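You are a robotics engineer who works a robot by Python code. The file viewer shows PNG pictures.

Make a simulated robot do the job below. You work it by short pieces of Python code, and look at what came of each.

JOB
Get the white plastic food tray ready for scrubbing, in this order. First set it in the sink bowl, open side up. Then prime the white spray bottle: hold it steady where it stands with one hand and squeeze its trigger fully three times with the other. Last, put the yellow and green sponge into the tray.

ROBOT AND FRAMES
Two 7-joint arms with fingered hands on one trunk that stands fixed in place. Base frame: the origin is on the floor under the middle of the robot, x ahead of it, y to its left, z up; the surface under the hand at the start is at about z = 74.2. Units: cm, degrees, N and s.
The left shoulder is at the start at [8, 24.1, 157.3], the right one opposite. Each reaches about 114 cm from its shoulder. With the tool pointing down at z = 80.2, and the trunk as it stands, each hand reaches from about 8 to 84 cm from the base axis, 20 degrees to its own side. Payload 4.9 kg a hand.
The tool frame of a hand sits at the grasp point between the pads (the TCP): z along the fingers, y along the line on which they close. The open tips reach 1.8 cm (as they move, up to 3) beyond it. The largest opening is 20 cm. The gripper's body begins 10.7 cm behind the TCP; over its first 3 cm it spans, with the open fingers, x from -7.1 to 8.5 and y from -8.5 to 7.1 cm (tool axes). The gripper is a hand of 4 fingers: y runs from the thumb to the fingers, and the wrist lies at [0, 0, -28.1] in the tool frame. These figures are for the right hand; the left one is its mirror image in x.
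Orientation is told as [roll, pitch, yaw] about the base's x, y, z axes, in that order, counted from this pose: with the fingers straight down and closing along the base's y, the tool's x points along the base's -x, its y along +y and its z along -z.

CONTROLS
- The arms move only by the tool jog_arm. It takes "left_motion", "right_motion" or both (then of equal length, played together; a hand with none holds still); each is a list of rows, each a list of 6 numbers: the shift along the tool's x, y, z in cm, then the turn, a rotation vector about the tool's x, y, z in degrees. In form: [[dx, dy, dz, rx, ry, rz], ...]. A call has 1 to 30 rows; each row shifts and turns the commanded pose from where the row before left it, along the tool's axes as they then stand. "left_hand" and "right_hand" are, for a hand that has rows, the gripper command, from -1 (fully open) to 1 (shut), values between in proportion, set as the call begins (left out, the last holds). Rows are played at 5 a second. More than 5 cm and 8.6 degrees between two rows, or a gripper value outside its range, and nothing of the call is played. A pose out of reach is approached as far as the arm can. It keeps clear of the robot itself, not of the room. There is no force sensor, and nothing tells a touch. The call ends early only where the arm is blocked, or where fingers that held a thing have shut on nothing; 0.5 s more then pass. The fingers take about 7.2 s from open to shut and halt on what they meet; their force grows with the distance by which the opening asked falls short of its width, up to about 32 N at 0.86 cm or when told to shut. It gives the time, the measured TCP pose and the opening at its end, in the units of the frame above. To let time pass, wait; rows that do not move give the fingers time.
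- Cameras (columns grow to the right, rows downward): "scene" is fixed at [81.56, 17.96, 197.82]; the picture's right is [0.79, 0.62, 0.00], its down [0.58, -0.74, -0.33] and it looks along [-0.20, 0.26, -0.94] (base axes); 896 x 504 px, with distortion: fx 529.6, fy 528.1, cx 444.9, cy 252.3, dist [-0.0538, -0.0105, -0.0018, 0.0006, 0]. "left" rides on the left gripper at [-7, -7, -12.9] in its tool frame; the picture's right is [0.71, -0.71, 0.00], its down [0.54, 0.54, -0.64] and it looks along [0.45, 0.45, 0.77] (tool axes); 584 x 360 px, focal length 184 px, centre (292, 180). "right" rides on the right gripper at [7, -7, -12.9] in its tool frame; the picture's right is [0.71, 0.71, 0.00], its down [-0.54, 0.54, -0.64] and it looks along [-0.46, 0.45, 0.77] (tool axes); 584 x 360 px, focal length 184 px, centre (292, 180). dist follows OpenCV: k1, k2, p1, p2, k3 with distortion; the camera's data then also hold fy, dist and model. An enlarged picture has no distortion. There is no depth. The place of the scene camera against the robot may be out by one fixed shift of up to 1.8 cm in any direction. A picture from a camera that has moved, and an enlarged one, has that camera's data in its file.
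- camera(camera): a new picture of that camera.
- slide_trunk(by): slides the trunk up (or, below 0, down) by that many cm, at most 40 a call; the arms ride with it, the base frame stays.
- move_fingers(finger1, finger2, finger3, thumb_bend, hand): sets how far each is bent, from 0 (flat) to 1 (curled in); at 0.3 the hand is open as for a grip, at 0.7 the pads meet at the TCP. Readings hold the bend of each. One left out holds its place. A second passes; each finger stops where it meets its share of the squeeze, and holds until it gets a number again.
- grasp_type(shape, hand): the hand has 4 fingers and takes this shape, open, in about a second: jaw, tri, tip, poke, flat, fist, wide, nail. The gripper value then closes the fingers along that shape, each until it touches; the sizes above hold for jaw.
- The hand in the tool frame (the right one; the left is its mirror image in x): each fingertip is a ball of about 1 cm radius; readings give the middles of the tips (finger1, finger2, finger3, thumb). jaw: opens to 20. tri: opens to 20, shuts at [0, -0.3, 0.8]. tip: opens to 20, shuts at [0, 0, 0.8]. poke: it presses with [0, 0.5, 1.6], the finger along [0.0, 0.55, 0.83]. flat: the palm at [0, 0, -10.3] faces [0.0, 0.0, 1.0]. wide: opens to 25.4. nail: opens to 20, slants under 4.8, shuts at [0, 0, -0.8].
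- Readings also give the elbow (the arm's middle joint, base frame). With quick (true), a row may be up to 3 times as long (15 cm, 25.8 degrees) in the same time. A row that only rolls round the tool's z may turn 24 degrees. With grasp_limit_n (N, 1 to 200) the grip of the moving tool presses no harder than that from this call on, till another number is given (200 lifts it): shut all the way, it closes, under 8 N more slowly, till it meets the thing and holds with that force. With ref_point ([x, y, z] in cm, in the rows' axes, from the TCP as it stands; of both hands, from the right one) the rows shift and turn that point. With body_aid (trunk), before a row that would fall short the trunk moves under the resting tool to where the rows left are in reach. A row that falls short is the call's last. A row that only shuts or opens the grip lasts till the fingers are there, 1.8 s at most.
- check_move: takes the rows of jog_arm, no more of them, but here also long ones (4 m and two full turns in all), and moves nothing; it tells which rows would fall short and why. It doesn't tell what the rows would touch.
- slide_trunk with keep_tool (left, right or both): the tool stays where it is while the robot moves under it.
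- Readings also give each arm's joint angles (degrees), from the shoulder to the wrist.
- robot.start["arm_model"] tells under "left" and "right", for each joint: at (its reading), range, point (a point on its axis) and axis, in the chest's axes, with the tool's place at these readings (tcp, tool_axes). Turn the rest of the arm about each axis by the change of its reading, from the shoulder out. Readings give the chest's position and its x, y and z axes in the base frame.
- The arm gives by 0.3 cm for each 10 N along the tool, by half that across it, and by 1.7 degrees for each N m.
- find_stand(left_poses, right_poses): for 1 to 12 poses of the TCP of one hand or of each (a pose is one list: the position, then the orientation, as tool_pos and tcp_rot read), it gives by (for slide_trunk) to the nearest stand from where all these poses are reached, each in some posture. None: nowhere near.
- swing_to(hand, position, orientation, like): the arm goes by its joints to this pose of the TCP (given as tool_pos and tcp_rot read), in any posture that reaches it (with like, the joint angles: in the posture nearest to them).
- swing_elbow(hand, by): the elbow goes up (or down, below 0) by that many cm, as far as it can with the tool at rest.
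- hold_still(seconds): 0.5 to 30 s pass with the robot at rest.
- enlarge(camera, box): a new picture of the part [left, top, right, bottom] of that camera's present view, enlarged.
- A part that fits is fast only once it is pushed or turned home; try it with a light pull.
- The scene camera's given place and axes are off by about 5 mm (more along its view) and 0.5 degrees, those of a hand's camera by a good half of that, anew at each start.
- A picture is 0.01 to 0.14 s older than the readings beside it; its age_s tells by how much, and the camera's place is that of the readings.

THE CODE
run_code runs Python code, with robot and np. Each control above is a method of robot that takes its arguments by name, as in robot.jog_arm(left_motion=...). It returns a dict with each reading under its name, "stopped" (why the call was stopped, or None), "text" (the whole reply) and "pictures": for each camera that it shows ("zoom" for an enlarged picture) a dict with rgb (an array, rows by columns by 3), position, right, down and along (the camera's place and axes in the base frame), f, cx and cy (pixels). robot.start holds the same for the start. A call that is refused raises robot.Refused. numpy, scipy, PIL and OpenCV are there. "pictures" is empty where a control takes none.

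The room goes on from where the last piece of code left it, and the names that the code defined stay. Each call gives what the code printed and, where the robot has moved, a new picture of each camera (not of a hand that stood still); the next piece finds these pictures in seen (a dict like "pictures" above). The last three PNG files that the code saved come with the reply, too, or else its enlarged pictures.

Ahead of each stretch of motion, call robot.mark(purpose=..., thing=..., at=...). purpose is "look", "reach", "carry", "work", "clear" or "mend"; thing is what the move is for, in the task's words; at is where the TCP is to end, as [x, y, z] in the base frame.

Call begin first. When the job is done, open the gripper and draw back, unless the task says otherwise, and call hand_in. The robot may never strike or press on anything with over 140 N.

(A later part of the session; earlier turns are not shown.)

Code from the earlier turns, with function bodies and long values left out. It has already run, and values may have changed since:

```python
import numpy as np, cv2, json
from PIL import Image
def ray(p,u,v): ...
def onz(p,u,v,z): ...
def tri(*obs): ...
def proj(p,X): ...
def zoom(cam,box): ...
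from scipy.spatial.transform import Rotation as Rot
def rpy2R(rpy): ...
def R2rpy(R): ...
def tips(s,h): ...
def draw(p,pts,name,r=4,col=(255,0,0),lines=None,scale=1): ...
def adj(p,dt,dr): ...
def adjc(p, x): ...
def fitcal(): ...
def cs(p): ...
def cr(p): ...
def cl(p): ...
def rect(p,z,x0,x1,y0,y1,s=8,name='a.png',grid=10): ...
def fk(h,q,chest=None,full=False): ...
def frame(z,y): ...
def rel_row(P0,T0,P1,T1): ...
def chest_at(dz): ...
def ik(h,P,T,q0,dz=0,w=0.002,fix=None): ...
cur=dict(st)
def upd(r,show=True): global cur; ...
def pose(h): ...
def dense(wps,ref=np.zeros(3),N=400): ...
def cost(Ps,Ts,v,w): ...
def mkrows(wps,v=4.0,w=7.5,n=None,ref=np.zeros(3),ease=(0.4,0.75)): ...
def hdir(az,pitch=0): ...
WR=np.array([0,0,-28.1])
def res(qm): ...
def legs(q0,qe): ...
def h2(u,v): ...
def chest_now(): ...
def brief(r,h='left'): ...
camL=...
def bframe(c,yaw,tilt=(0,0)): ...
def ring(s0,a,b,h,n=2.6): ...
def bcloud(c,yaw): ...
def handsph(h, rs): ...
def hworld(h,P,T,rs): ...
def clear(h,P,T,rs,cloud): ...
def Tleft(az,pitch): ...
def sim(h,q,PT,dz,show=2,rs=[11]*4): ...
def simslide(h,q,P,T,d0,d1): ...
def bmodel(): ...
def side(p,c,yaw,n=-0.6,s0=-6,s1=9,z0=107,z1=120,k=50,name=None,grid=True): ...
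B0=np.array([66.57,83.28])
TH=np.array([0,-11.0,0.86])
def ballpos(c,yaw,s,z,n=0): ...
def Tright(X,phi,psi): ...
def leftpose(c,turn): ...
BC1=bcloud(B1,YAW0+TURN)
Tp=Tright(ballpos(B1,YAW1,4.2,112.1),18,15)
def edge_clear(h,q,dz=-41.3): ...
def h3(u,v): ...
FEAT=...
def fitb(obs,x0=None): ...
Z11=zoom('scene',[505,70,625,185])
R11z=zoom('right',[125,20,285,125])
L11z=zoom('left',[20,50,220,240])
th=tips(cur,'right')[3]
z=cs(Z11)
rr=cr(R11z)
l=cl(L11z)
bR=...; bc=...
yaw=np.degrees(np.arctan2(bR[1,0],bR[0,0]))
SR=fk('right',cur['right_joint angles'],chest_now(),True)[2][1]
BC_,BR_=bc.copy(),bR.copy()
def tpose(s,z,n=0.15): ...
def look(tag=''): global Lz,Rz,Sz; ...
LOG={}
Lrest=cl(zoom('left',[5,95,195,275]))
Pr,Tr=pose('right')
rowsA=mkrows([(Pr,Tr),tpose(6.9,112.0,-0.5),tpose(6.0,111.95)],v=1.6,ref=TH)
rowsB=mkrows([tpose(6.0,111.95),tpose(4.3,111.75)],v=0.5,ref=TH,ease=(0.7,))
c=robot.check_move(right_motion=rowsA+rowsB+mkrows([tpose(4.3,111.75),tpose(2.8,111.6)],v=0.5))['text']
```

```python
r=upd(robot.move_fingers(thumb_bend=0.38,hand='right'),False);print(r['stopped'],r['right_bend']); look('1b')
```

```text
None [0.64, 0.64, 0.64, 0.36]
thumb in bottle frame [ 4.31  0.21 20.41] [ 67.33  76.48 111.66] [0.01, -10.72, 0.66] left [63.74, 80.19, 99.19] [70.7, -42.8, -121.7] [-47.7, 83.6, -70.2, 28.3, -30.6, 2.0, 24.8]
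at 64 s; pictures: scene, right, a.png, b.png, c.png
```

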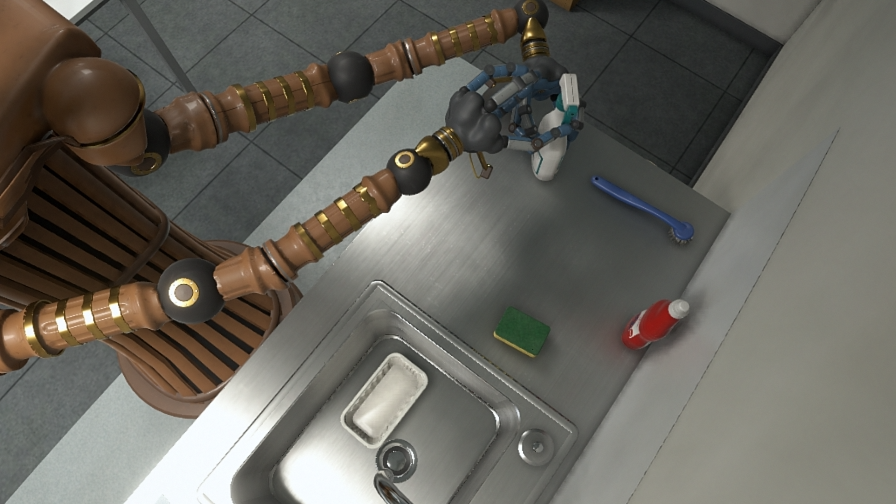

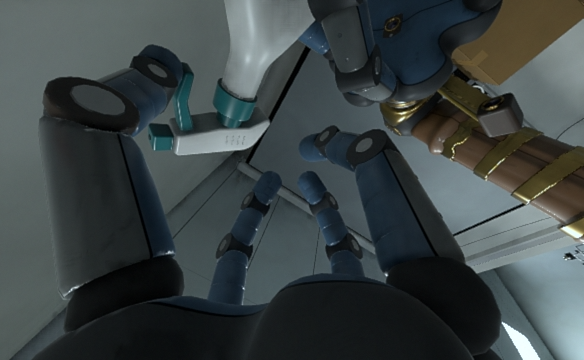

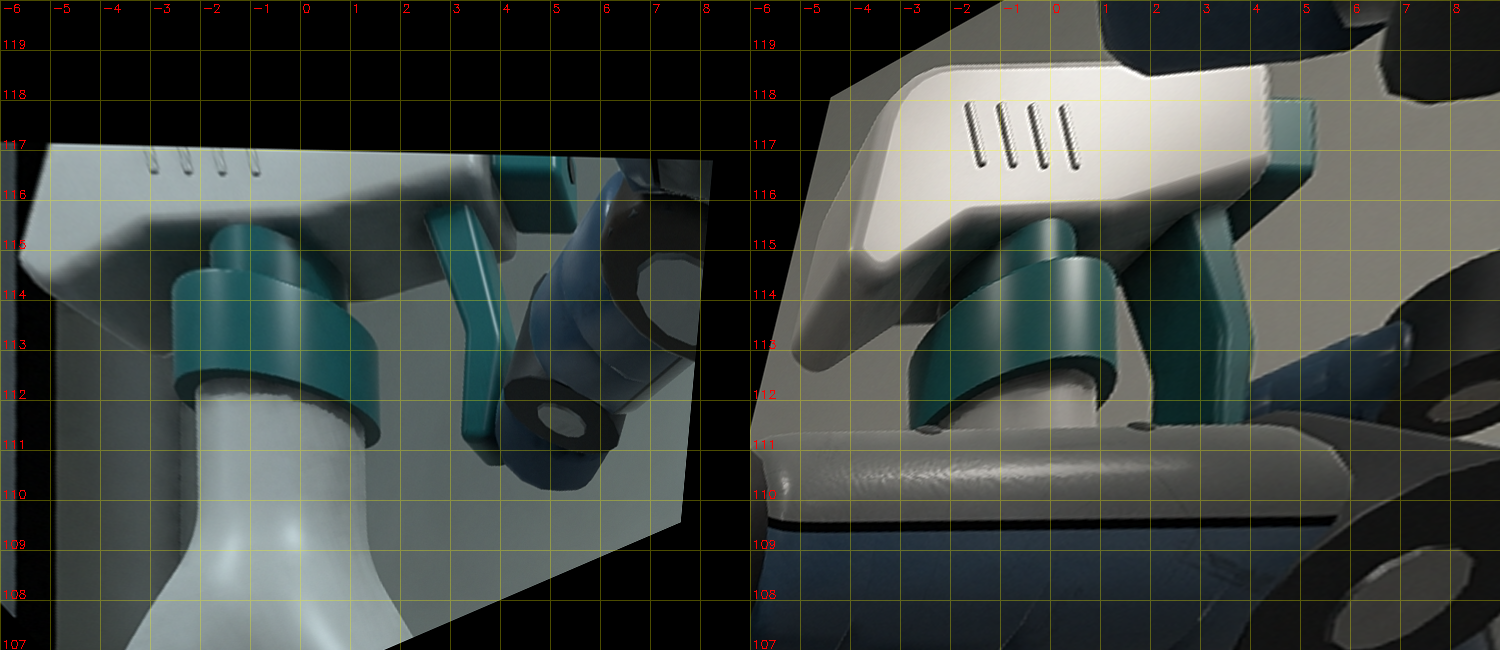

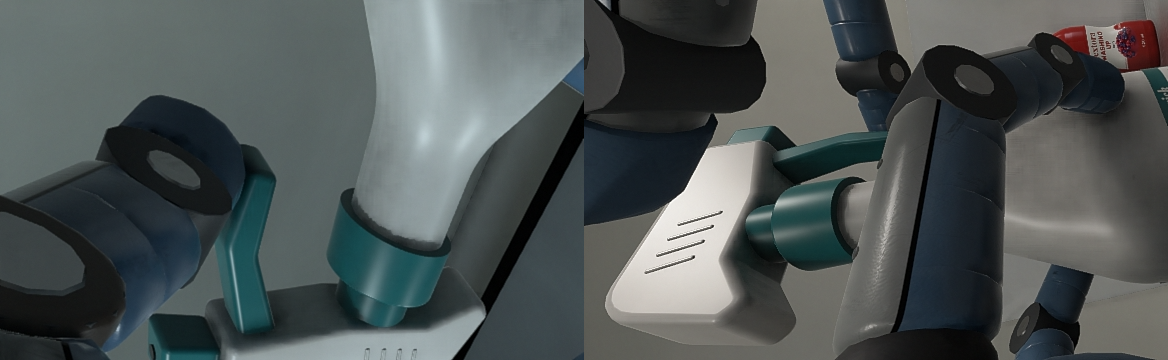

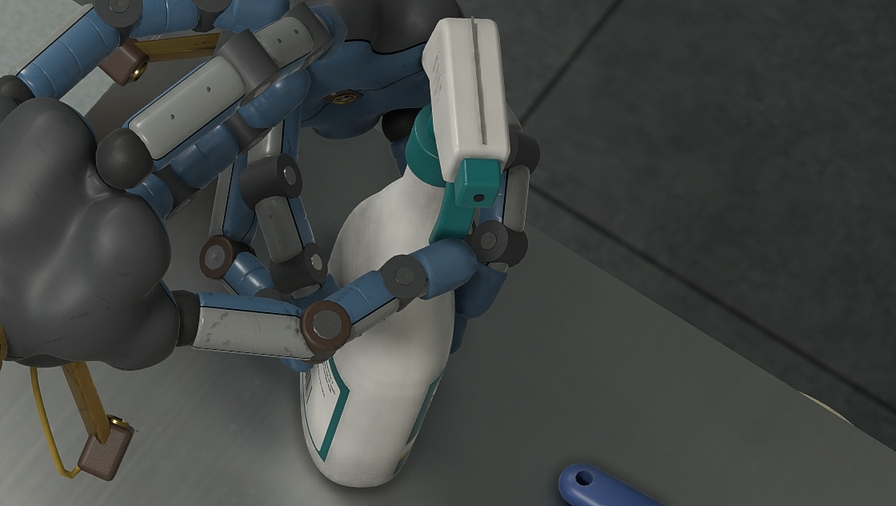

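```python
ims=[Lrest['rgb'],LOG['1a'][1]['rgb'],LOG['1b'][1]['rgb']]
Image.fromarray(np.hstack([cv2.resize(i[90:290,120:330],None,fx=3,fy=3,interpolation=cv2.INTER_CUBIC) for i in ims])).save('a.png')
Pc,Tc=tpose(4.3,111.75)
for k in('1a','1b'):
    c=LOG[k][3]
    print(k,'right dP(bottle axes)',(np.array(c['right_tool_pos'])-Pc)@BR_,'dR',np.degrees(Rot.from_matrix(rpy2R(c['right_tcp_rot'])@Tc.T).as_rotvec())@BR_, c['right_fingertips'])
    print('   left dP',(np.array(c['left_tool_pos'])-[63.92,80.26,99.18])@BR_,'dR',np.degrees(Rot.from_matrix(rpy2R(c['left_tcp_rot'])@rpy2R([69.6,-42.7,-120.8]).T).as_rotvec())@BR_,c['left_fingertips'],c['left_joint angles'],c['chest position'])
Zq=cs(zoom('scene',[535,95,600,155])); Rq=cr(zoom('right',[120,35,280,165]))
draw(Zq,[tips(cur,'right')[3]],'b.png',scale=1.5); draw(Rq,[tips(cur,'right')[3]],'c.png',scale=2)
```

```text
1a right dP(bottle axes) [-0.12  0.27 -0.06] dR [ 0.35 -0.04 -0.66] [[2.45, 0.07, 0.71], [-0.01, 2.47, 0.8], [-2.51, -0.01, 0.77], [0.06, -11.27, 0.68]]
   left dP [-0.15  0.01  0.04] dR [-0.23 -0.44 -0.03] [[-4.28, 0.07, 0.7], [0.24, 4.89, 0.67], [5.22, 0.27, 0.73], [0.01, -4.3, 0.7]] [75.3, 67.9, -35.9, 40.1, 110.7, -100.1, -36.4] [0.31, 0.67, 116.19]
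1b right dP(bottle axes) [ 0.01  0.44 -0.17] dR [ 0.19 -0.03 -0.44] [[2.45, 0.07, 0.71], [-0.01, 2.47, 0.8], [-2.51, -0.01, 0.77], [0.01, -10.72, 0.66]]
   left dP [-0.04 -0.19  0.01] dR [ 0.26 -0.77 -0.16] [[-4.37, -0.09, 0.62], [0.24, 4.89, 0.67], [5.22, 0.27, 0.73], [0.01, -4.3, 0.7]] [75.4, 67.8, -35.7, 40.0, 110.9, -100.2, -36.9] [0.32, 0.68, 116.19]
at 64 s; pictures: a.png, b.png, c.png
```

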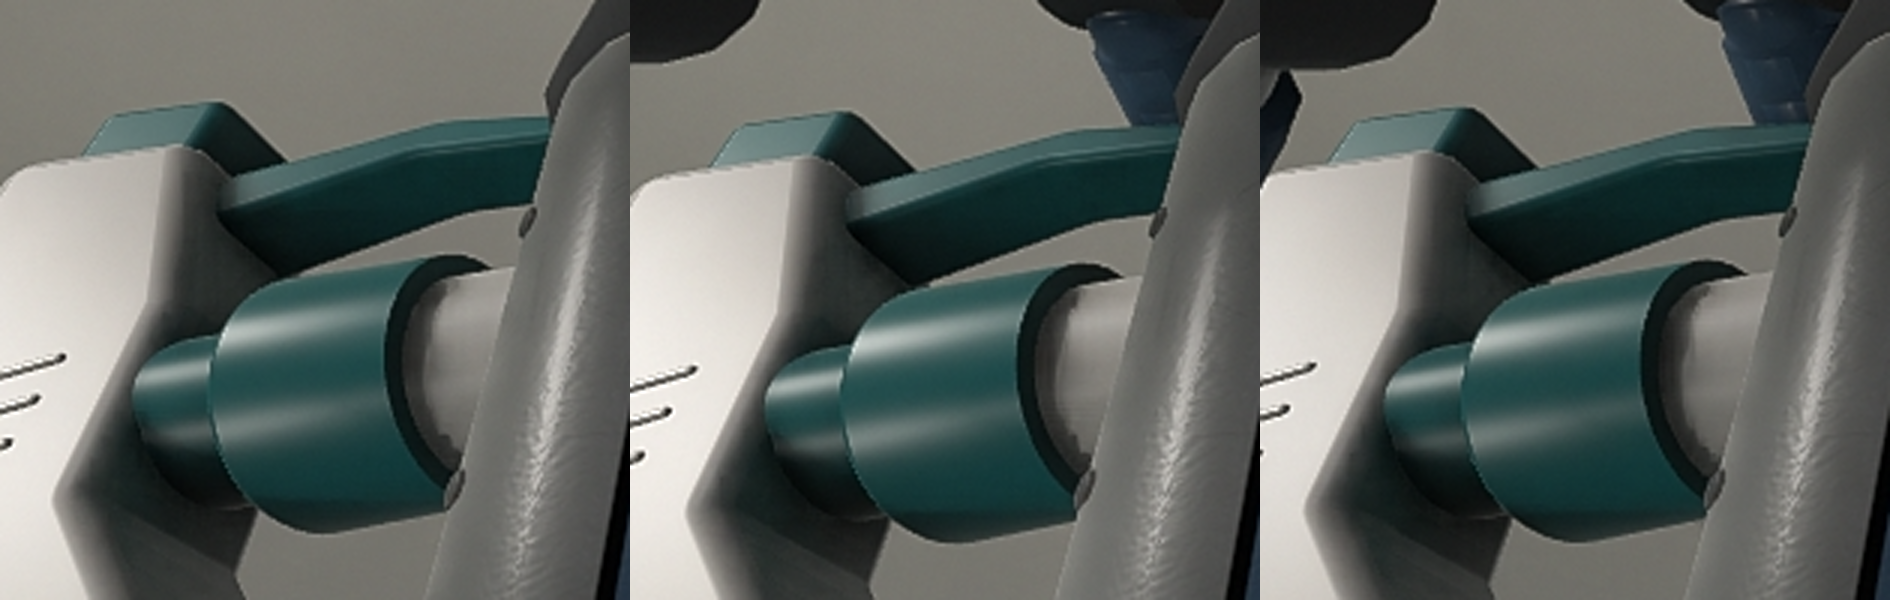

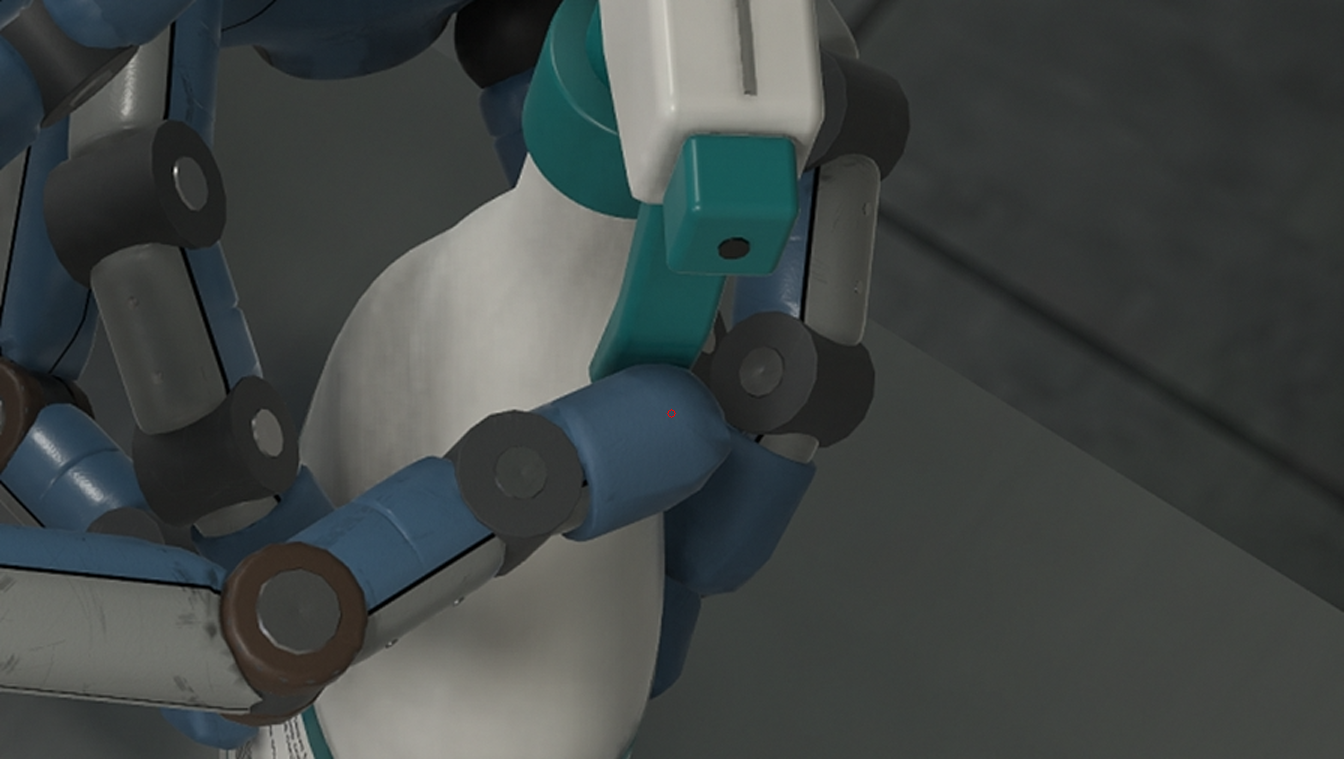

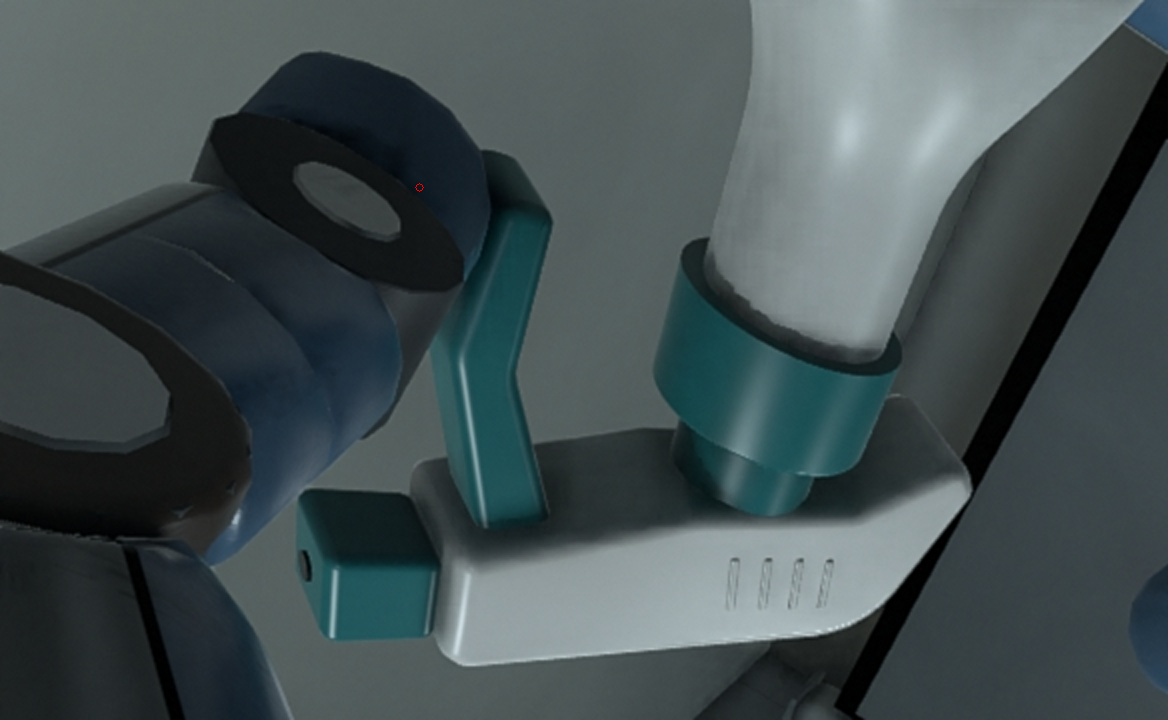

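```python
camR={'position':np.array([7,-7,-12.9]),'right':np.array([.7071,.7071,0]),'down':np.array([-.5417,.5417,-.6428]),'along':np.array([-.4545,.4545,.766]),'f':184.2,'cx':292.,'cy':180.}
for uv,xo in(((365,143),-1.35),((325,136),-1.2)):
    o,d=ray(camR,*uv); print('right f1 joint',o+d*(xo-o[1])/d[1])
for uv,xo in(((195,135),-1.35),((238,122),-1.2)):
    o,d=ray(camL,*uv); print('left f1 joint',o+d*(xo-o[1])/d[1])
def handsph(h,rs):
    sx=1 if h=='right' else -1; out=[]
    for d,rt in zip(([sx,0],[0,1],[-sx,0],[0,-1]),rs):
        J=np.array([[5.5,-13],[np.interp(rt,[2.5,4.5,8.8,11],[6.0,7.4,9.4,9.1]),-6.3],[np.interp(rt,[2.5,4.5,8.8,11],[4.4,6.1,8.9,10.4]),-2.6],[rt,0.85]])
        for i in range(3):
            for s in np.linspace(0,1,5):
                p=J[i]+(J[i+1]-J[i])*s; out.append([d[0]*p[0],d[1]*p[0],p[1],(1.7 if s==0 else 1.35 if i==0 else 1.15)])
    out+=[[0,0,-16,7.3],[0,0,-22,4.2],[0,0,-28.1,4.8],[7*sx,-7,-13.7,2.0],[5.5*sx,-5.5,-16,1.5]]
    return np.array(out)
lc,lr=hworld('left',*pose('left'),[4.5]*4)
for s in(4.3,3.3,2.3,1.5):
    c,r_=hworld('right',*tpose(s,111.75),[2.5,2.5,2.5,11]); print(s,round((np.linalg.norm(c[:,None]-lc[None],axis=2)-r_[:,None]-lr[None]).min(),1),round((np.linalg.norm(c[:45,None]-BC1[None],axis=2).min(1)-r_[:45]).min(),1))
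def brows(h,d,n):
    T=pose(h)[1]; v=T.T@(BR_@np.array(d,float))/n; return [[float(v[0]),float(v[1]),float(v[2]),0.,0.,0.]]*n
for d in(1,2,2.5,3,3.5,4): print(d,robot.check_move(right_motion=brows('right',[-d,0,0],5))['text'].split('\n')[0][:110])
def look(tag=''):
    global Rz,Lz,Sz
    Rz=cr(zoom('right',[100,30,300,175])); Lz=cl(zoom('left',[5,95,195,275])); Sz=cs(zoom('scene',[505,70,625,185]))
    th=tips(cur,'right')[3]; print('thumb in bottle frame',(th-BC_)@BR_,th,cur['right_fingertips'][3],cur['right_bend'],cur['right_joint angles'])
    print('   left dP',(np.array(cur['left_tool_pos'])-[63.92,80.26,99.18])@BR_,'dR',np.degrees(Rot.from_matrix(rpy2R(cur['left_tcp_rot'])@rpy2R([69.6,-42.7,-120.8]).T).as_rotvec())@BR_,cur['left_fingertips'])
    print('   right nominal tip',(pose('right')[0]+Tp@TH-BC_)@BR_,'dR',np.degrees(Rot.from_matrix(pose('right')[1]@Tp.T).as_rotvec())@BR_)
    Image.fromarray(cv2.resize(np.hstack([Rz['rgb'],Lz['rgb']]),None,fx=1.4,fy=1.4,interpolation=cv2.INTER_CUBIC)).save('b.png'); draw(Sz,None,'c.png')
    LOG[tag]=(Rz,Lz,Sz,dict(cur))
r=upd(robot.jog_arm(right_motion=brows('right',[-1.0,0,0.05],3),left_motion=[[0.]*6]*3,left_hand=1,grasp_limit_n=32),False);print(r['stopped']); look('1c')
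```

```text
right f1 joint [ 6.41 -1.35 -4.82]
right f1 joint [ 4.45 -1.2  -1.09]
left f1 joint [-7.41 -1.35 -5.39]
left f1 joint [-6.1  -1.2  -1.47]
4.3 2.8 4.2
3.3 2.4 4.2
2.3 2.3 4.2
1.5 2.2 4.4
1 every row is in reach
2 every row is in reach
2.5 right hand would fall short: row 4 (row 4: the arm is stretched; short by 0.3 cm and 0.0 degrees; no clear pos
3 right hand would fall short: row 4, 5 (row 4: the arm is stretched; short by 0.4 cm and 0.0 degrees; no clear 
3.5 right hand would fall short: row 3, 4, 5 (row 3: the arm is stretched; short by 0.4 cm and 0.0 degrees; no cle
4 right hand would fall short: row 3, 4, 5 (row 3: the arm is stretched; short by 0.8 cm and 0.0 degrees; no cle
None
thumb in bottle frame [ 3.63  0.34 20.4 ] [ 67.06  77.12 111.64] [0.03, -10.81, 0.52] [0.64, 0.64, 0.64, 0.36] [-52.0, 83.7, -63.2, 21.3, -32.1, 5.0, 19.9]
   left dP [-0.03 -0.09  0.07] dR [ 0.05 -1.03 -0.23] [[-4.3, -0.05, 0.49], [0.24, 4.89, 0.67], [5.31, 0.19, 0.65], [0.01, -4.3, 0.7]]
   right nominal tip [ 3.42  0.82 20.38] dR [ 0.06 -0.11 -0.82]
at 65 s; pictures: scene, right, b.png, c.png
```

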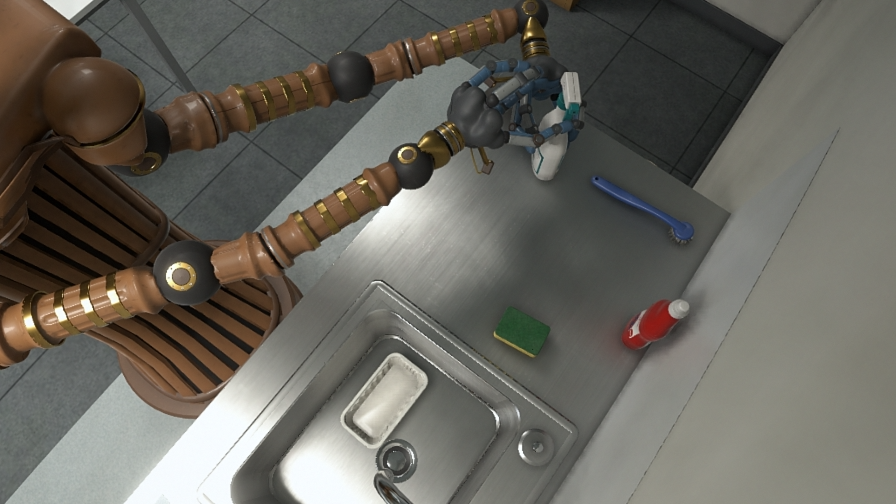

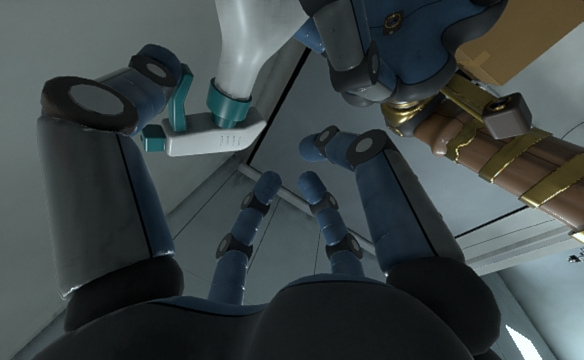

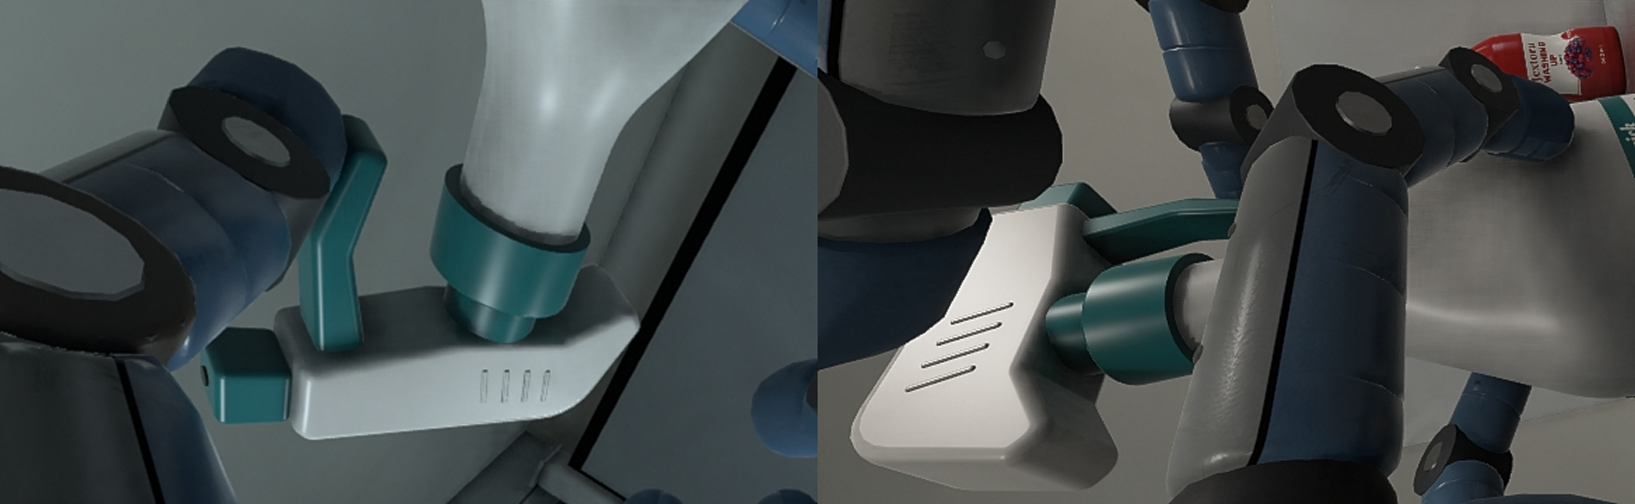

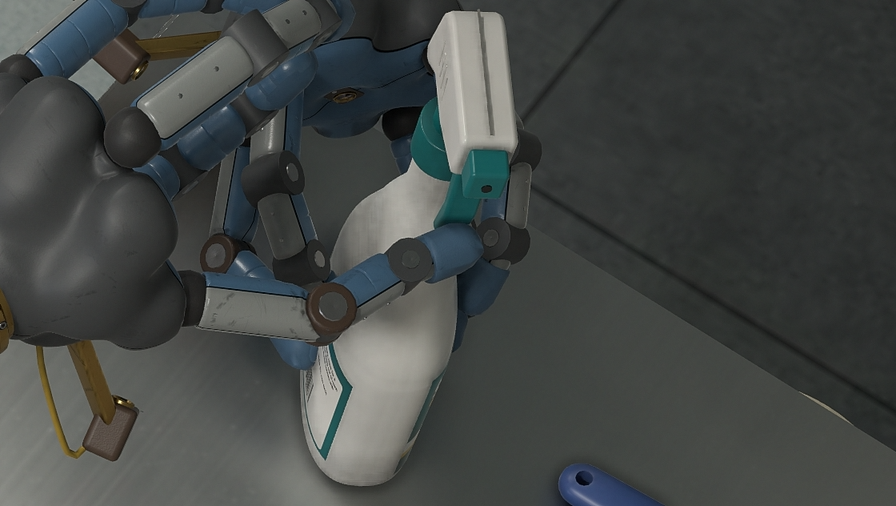

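```python
def sides(tags):
    ims=[]
    for t in tags:
        p=cr(R11z) if t=='rest' else LOG[t][0]
        ims.append(side(p,(BC_+BR_@[0,0,21])[:2],yaw,n=-0.6,s0=-3,s1=6,z0=109,z1=119,k=50))
    Image.fromarray(np.hstack(ims)).save('a.png')
r=upd(robot.jog_arm(right_motion=brows('right',[-0.9,-0.1,0.1],3)),False);print(r['stopped']); look('1d')
r=upd(robot.move_fingers(thumb_bend=0.41,hand='right'),False);print(r['stopped']); look('1e')
sides(['rest','1c','1d','1e'])
```

```text
None
thumb in bottle frame [ 2.73  0.35 20.65] [ 66.57  77.89 111.88] [-0.06, -10.99, 0.54] [0.64, 0.64, 0.64, 0.36] [-56.1, 84.5, -55.7, 14.4, -32.0, 7.7, 12.6]
   left dP [-0.28 -0.12  0.2 ] dR [ 0.12 -1.41  0.11] [[-4.3, -0.05, 0.49], [0.29, 4.8, 0.69], [5.31, 0.19, 0.65], [0.01, -4.3, 0.7]]
   right nominal tip [ 2.34  0.72 20.59] dR [ 0.04 -0.12 -1.12]
None
thumb in bottle frame [ 1.88 -0.41 20.6 ] [ 65.48  78.19 111.84] [-0.01, -9.39, 0.78] [0.64, 0.64, 0.64, 0.39] [-56.0, 84.4, -55.4, 14.1, -31.9, 8.0, 12.2]
   left dP [-0.35 -0.24  0.33] dR [ 0.93 -1.99 -0.29] [[-4.3, -0.15, 0.61], [0.2, 4.8, 0.59], [5.31, 0.19, 0.65], [0.01, -4.3, 0.7]]
   right nominal tip [ 2.78  0.87 20.21] dR [-0.16 -0.01 -1.2 ]
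at 67 s; pictures: scene, right, left, b.png, c.png, a.png
```

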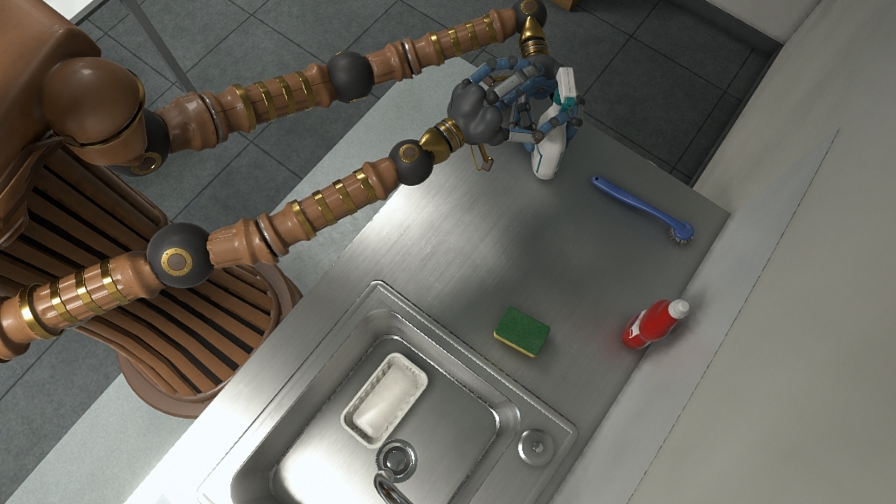

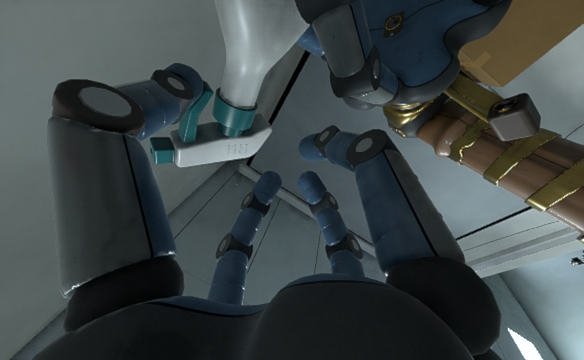

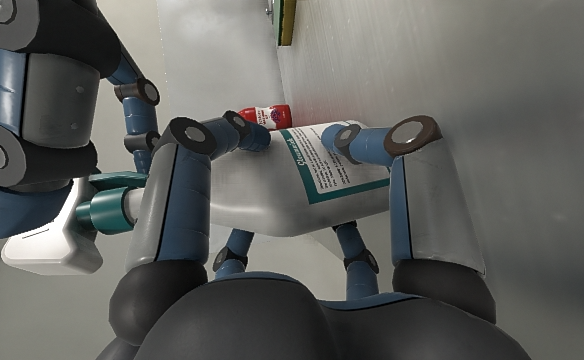

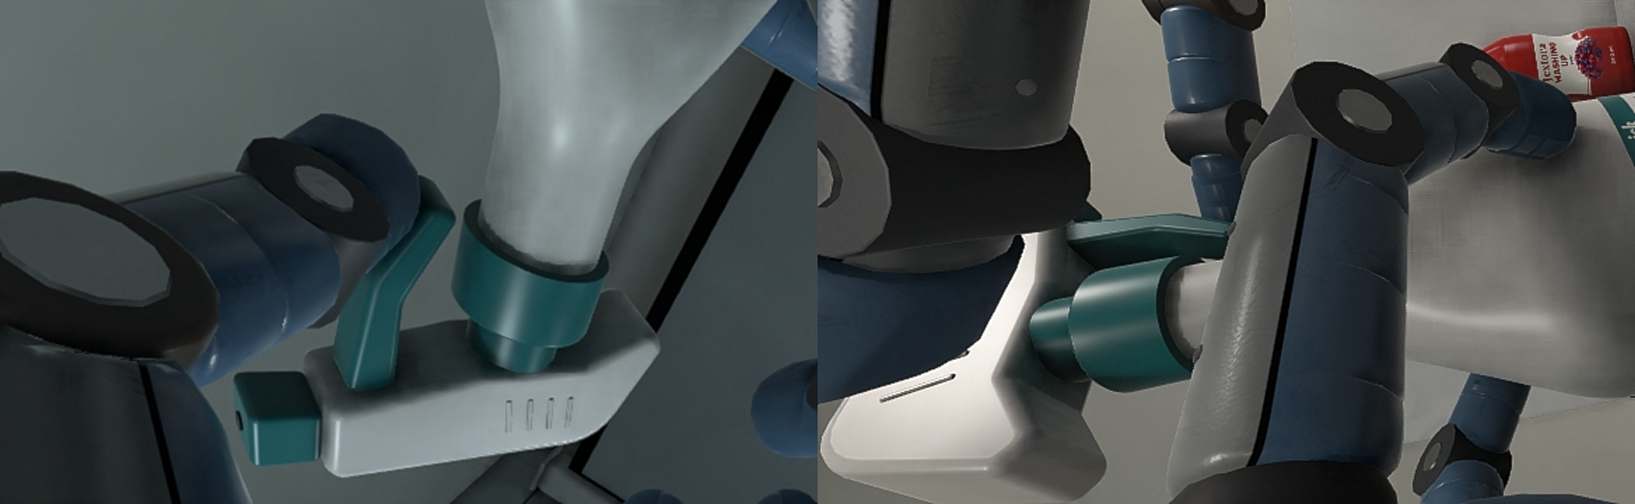

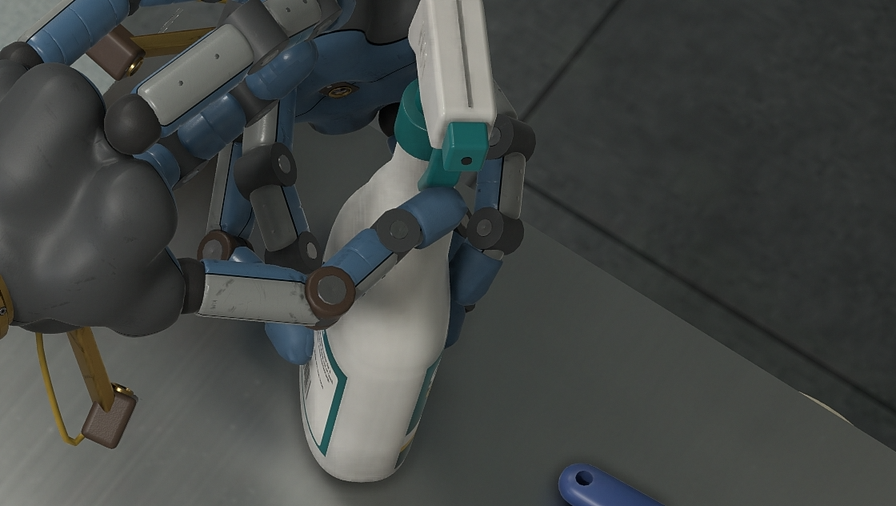

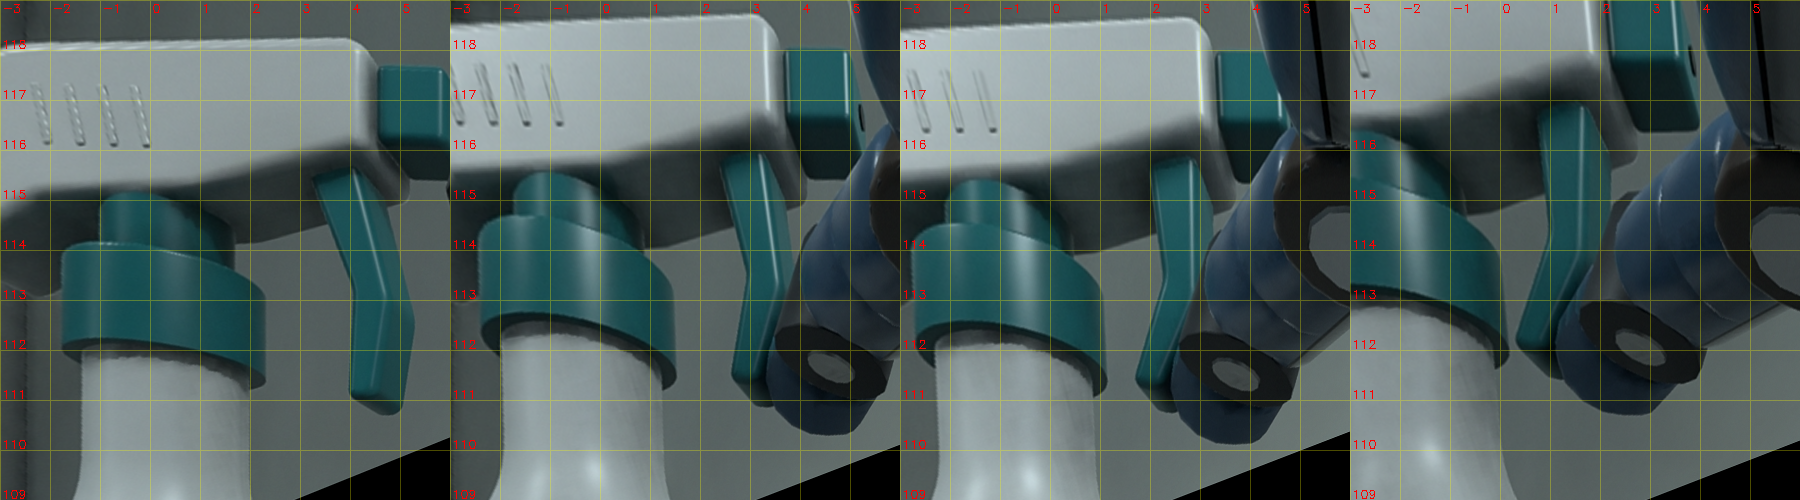

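```python
from scipy.ndimage import map_coordinates, gaussian_filter
from scipy.optimize import minimize
def samp(p,X,img):
    q=proj(p,X); return map_coordinates(img,[q[:,1],q[:,0]],order=1,mode='nearest')
def feat_img(p,sg=1.0):
    a=p['rgb'].astype(float)+3; return gaussian_filter(np.log(a[...,0]),sg),gaussian_filter(np.log(a[...,1]),sg)
def side6(p,c,R,n=-0.6,s0=-5,s1=7,h0=18,h1=28,k=50):
    ss=np.arange(s0,s1,1/k); hs=np.arange(h1,h0,-1/k); H,Sg=np.meshgrid(hs,ss,indexing='ij')
    X=c+np.stack([Sg.ravel(),np.full(H.size,n),H.ravel()],1)@R.T
    q=proj(p,X).astype(np.float32); return cv2.remap(p['rgb'],q[:,0].reshape(H.shape),q[:,1].reshape(H.shape),cv2.INTER_CUBIC)
def onplane(p,uv,c,R,n):
    o,d=ray(p,*uv); o=(o-c)@R; d=d@R; return o+d*(n-o[1])/d[1]
rr=cr(R11z)
PT={'g1b':((802,558),-1.25),'g4b':((895,575),-1.25),'g1t':((792,625),-1.25),'nz_fb':((424,513),-0.7),'nz_ft':((407,602),-0.7),'nz_rt':((500,613),-0.7),'nz_rb':((517,522),-0.7),'tail':((1040,512),-1.1),'t_tip':((647,153),-0.5),'t_knee':((602,321),-0.5),'t_root':((623,492),-0.5)}
for k,(uv,n) in PT.items(): FEAT[k]=onplane(rr,h2(*uv),BC_,BR_,n); print(k,FEAT[k])
Rq=cr(zoom('right',[140,70,285,175])); Zq=cs(zoom('scene',[515,58,615,185]))
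draw(Rq,None,'a.png',scale=2); draw(Zq,None,'b.png',scale=2)
```

```text
g1b [ 0.44 -1.25 24.46]
g4b [-1.47 -1.25 24.53]
g1t [ 0.16 -1.25 25.72]
nz_fb [ 5.84 -0.7  24.94]
nz_ft [ 5.87 -0.7  26.34]
nz_rt [ 4.6  -0.7  26.38]
nz_rb [ 4.64 -0.7  24.88]
tail [-4.13 -1.1  22.96]
t_tip [ 3.94 -0.5  19.87]
t_knee [ 4.01 -0.5  21.96]
t_root [ 3.15 -0.5  24.28]
at 67 s; pictures: a.png, b.png
```

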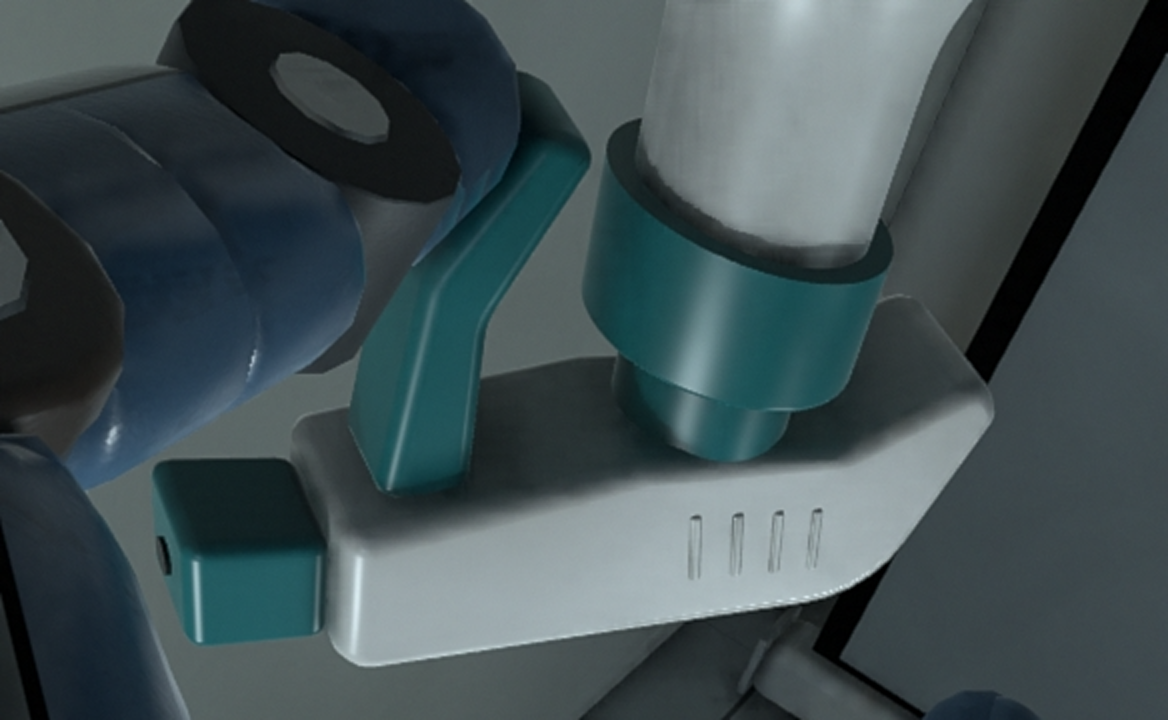

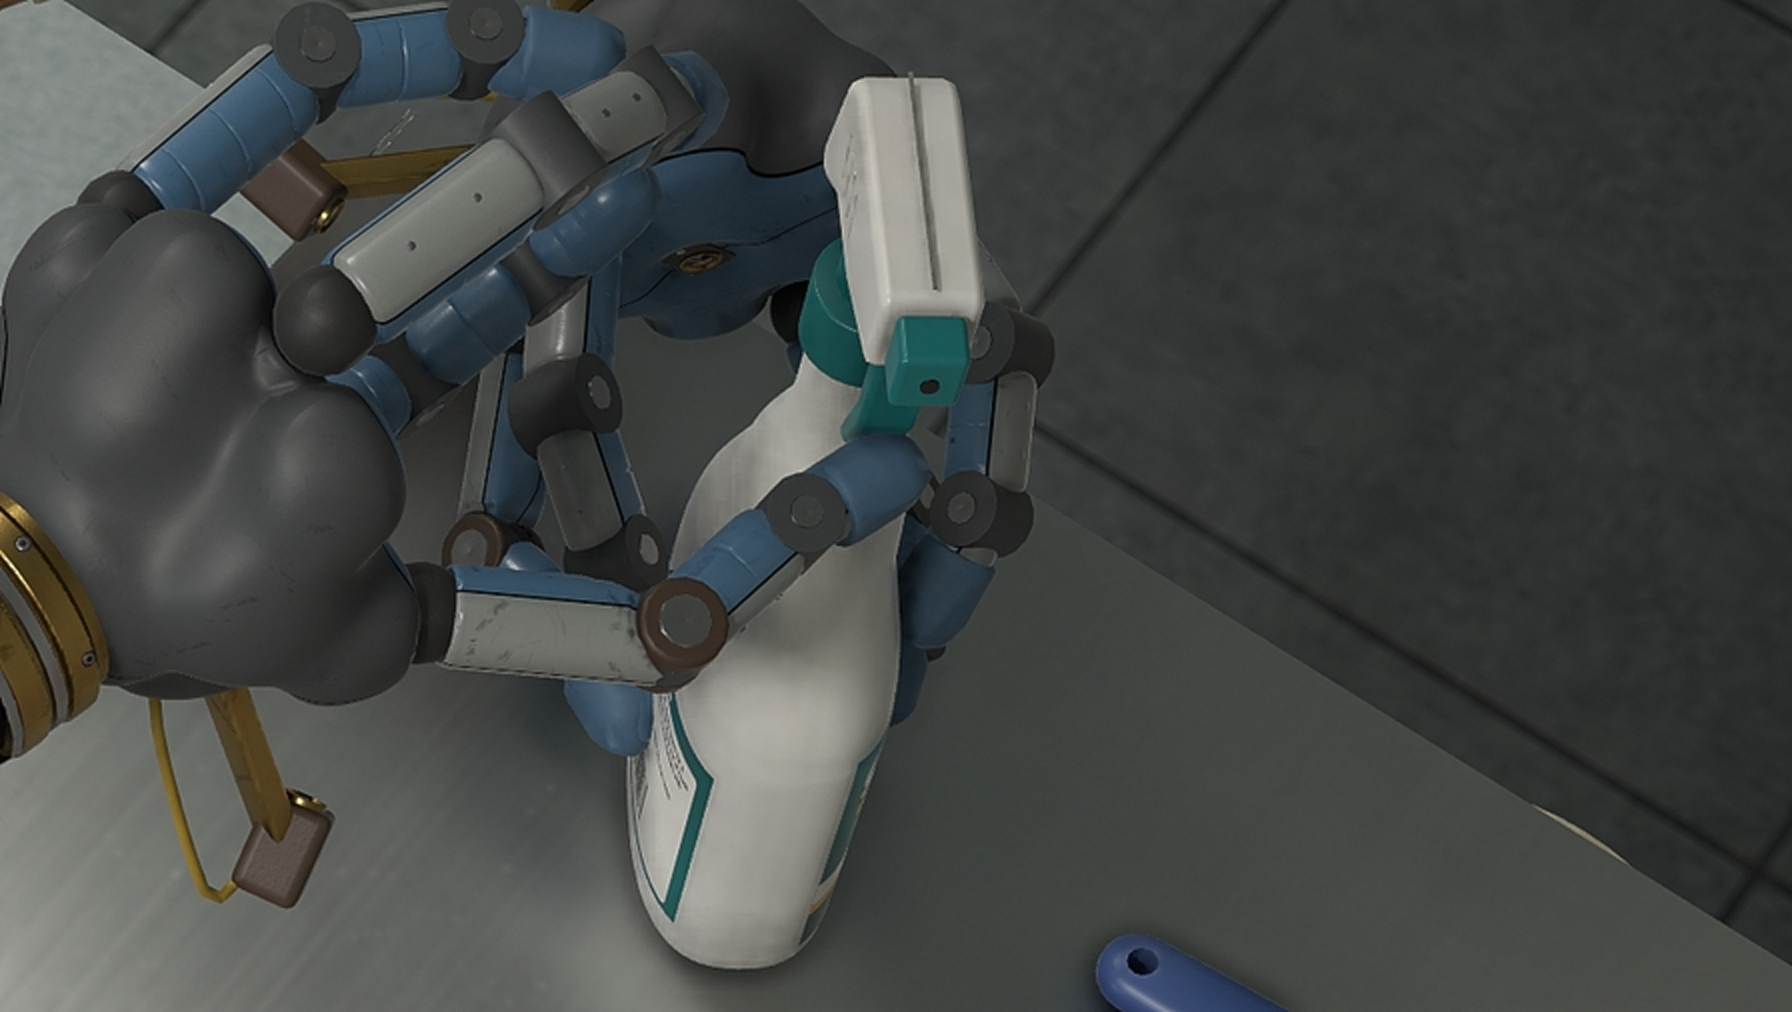

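```python
def meas(Rq,Zq,rp,zp):
    obs=[(k,Rq,h2(*v)) for k,v in rp.items() if not k.startswith('t_')]+[(k,Zq,h2(*v)) for k,v in zp.items()]
    c,R=fitb(obs)
    t={k:onplane(Rq,h2(*rp[k]),c,R,-0.5) for k in('t_tip','t_knee')}
    d=t['t_tip']-t['t_knee']; d0=FEAT['t_tip']-FEAT['t_knee']
    print(t,'angle',round(np.degrees(np.arctan2(-d[0],-d[2])-np.arctan2(-d0[0],-d0[2])),1),'tip travel',round(np.linalg.norm(t['t_tip']-FEAT['t_tip']),2),'thumb rel',(tips(cur,'right')[3]-c)@R,'mid shift',round(np.linalg.norm((c+R@[0,0,13.5])[:2]-B0),2))
    return c,R
rp={'g1b':(696,514),'g4b':(818,508),'g1t':(694,580),'nz_fb':(196,552),'nz_ft':(197,643),'nz_rt':(320,634),'nz_rb':(325,548),'tail':(994,408),'t_tip':(591,155),'t_knee':(486,322)}
zp={'nozzle':(930,386),'topline':(936,290),'labtop':(714,779),'labbot':(673,921)}
bc,bR=meas(Rq,Zq,rp,zp); REF=(Rq,Zq,dict(rp),dict(zp))
Image.fromarray(np.hstack([side6(cr(R11z),BC_,BR_),side6(Rq,bc,bR)])).save('a.png')
```

```text
bottle [ 64.57  79.7   91.55 -56.42   1.26  -4.66] shift 4.1 turn -22.4 cost 12.6
{'t_tip': array([ 2.23, -0.5 , 20.12]), 't_knee': array([ 3.04, -0.5 , 22.13])} angle 20.0 tip travel 1.73 thumb rel [ 3.41  0.36 20.08] mid shift 4.02
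at 67 s; pictures: a.png
```

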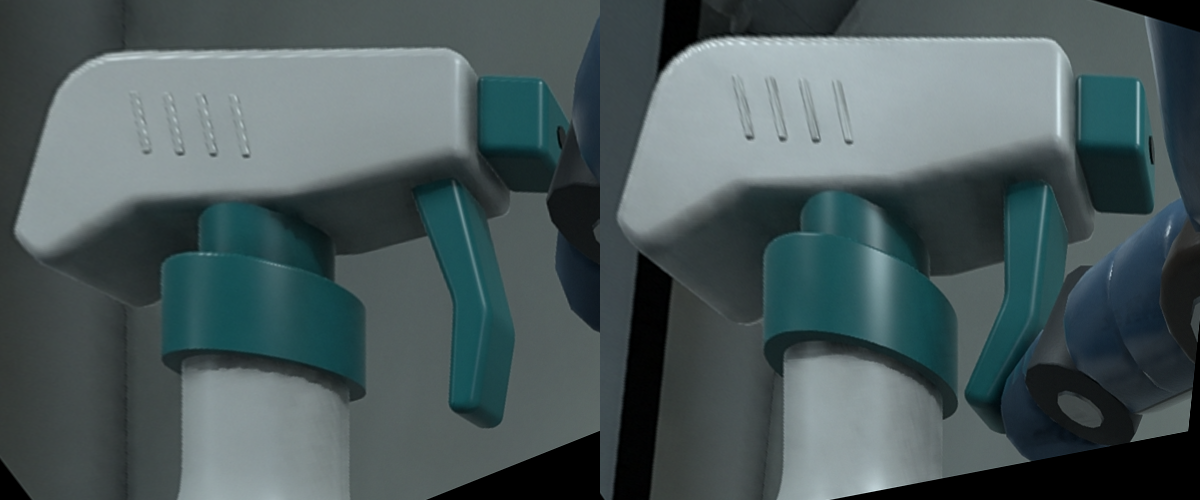

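```python
def track(p0,p1,pts,win=25):
    g0=cv2.cvtColor(p0['rgb'],cv2.COLOR_RGB2GRAY);g1=cv2.cvtColor(p1['rgb'],cv2.COLOR_RGB2GRAY)
    a=np.array([h2(*v) for v in pts.values()],np.float32)[:,None]
    b,s,e=cv2.calcOpticalFlowPyrLK(g0,g1,a,None,winSize=(win,win),maxLevel=2)
    return {k:tuple((b[i,0]+.5)*2-.5) for i,k in enumerate(pts)}
def meas_now(ref=None):
    ref=ref or REF
    Rq=cr(zoom('right',[140,70,285,175])); Zq=cs(zoom('scene',[515,58,615,185]))
    rp=track(ref[0],Rq,ref[2],17); zp=track(ref[1],Zq,ref[3],17)
    out=meas(Rq,Zq,rp,zp)
    for n,p,d in(('a',Rq,rp),('b',Zq,zp)):
        im=cv2.resize(p['rgb'],None,fx=2,fy=2,interpolation=cv2.INTER_CUBIC)
        for v in d.values(): cv2.circle(im,(int(v[0]),int(v[1])),3,(255,0,0),1)
        Image.fromarray(im if n=='a' else im[:,300:1300]).save(n+'.png')
    print('thumb',cur['right_fingertips'][3],cur['right_bend'],cur['right_joint angles'],'nominal',(pose('right')[0]+Tp@TH-BC_)@BR_)
    print('left dP',(np.array(cur['left_tool_pos'])-[63.92,80.26,99.18])@BR_,'dR',np.degrees(Rot.from_matrix(rpy2R(cur['left_tcp_rot'])@rpy2R([69.6,-42.7,-120.8]).T).as_rotvec())@BR_)
    return out
def tiltrows(rv,n,piv=(-4.5,0,0)):
    P,T=pose('left'); c=BC_+BR_@np.array(piv,float); Rm=Rot.from_rotvec(BR_@np.radians(rv)).as_matrix()
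    return mkrows([(P,T),(c+Rm@(P-c),Rm@T)],n=n,ease=())
rows=tiltrows([-0.4,2.0,0],3); print(np.array(rows))
r=upd(robot.jog_arm(left_motion=rows),False);print(r['stopped']); bc,bR=meas_now()
```

```text
[[ 0.01 -0.01  0.1   0.49  0.47  0.01]
 [ 0.01 -0.01  0.1   0.49  0.47  0.01]
 [ 0.01 -0.01  0.1   0.49  0.47  0.01]]
None
bottle [ 64.25  79.59  91.54 -51.07   1.35  -3.88] shift 4.36 turn -17.1 cost 1249.6
{'t_tip': array([ 2.31, -0.5 , 19.82]), 't_knee': array([ 3.06, -0.5 , 21.8 ])} angle 18.9 tip travel 1.63 thumb rel [ 3.56  0.62 20.19] mid shift 4.47
thumb [-0.04, -9.51, 0.66] [0.64, 0.64, 0.64, 0.39] [-56.1, 84.5, -55.3, 13.8, -31.9, 7.7, 12.2] nominal [ 2.89  1.02 20.34]
left dP [-0.22 -0.29  0.41] dR [ 0.63 -1.09  0.14]
at 68 s; pictures: scene, a.png, b.png
```

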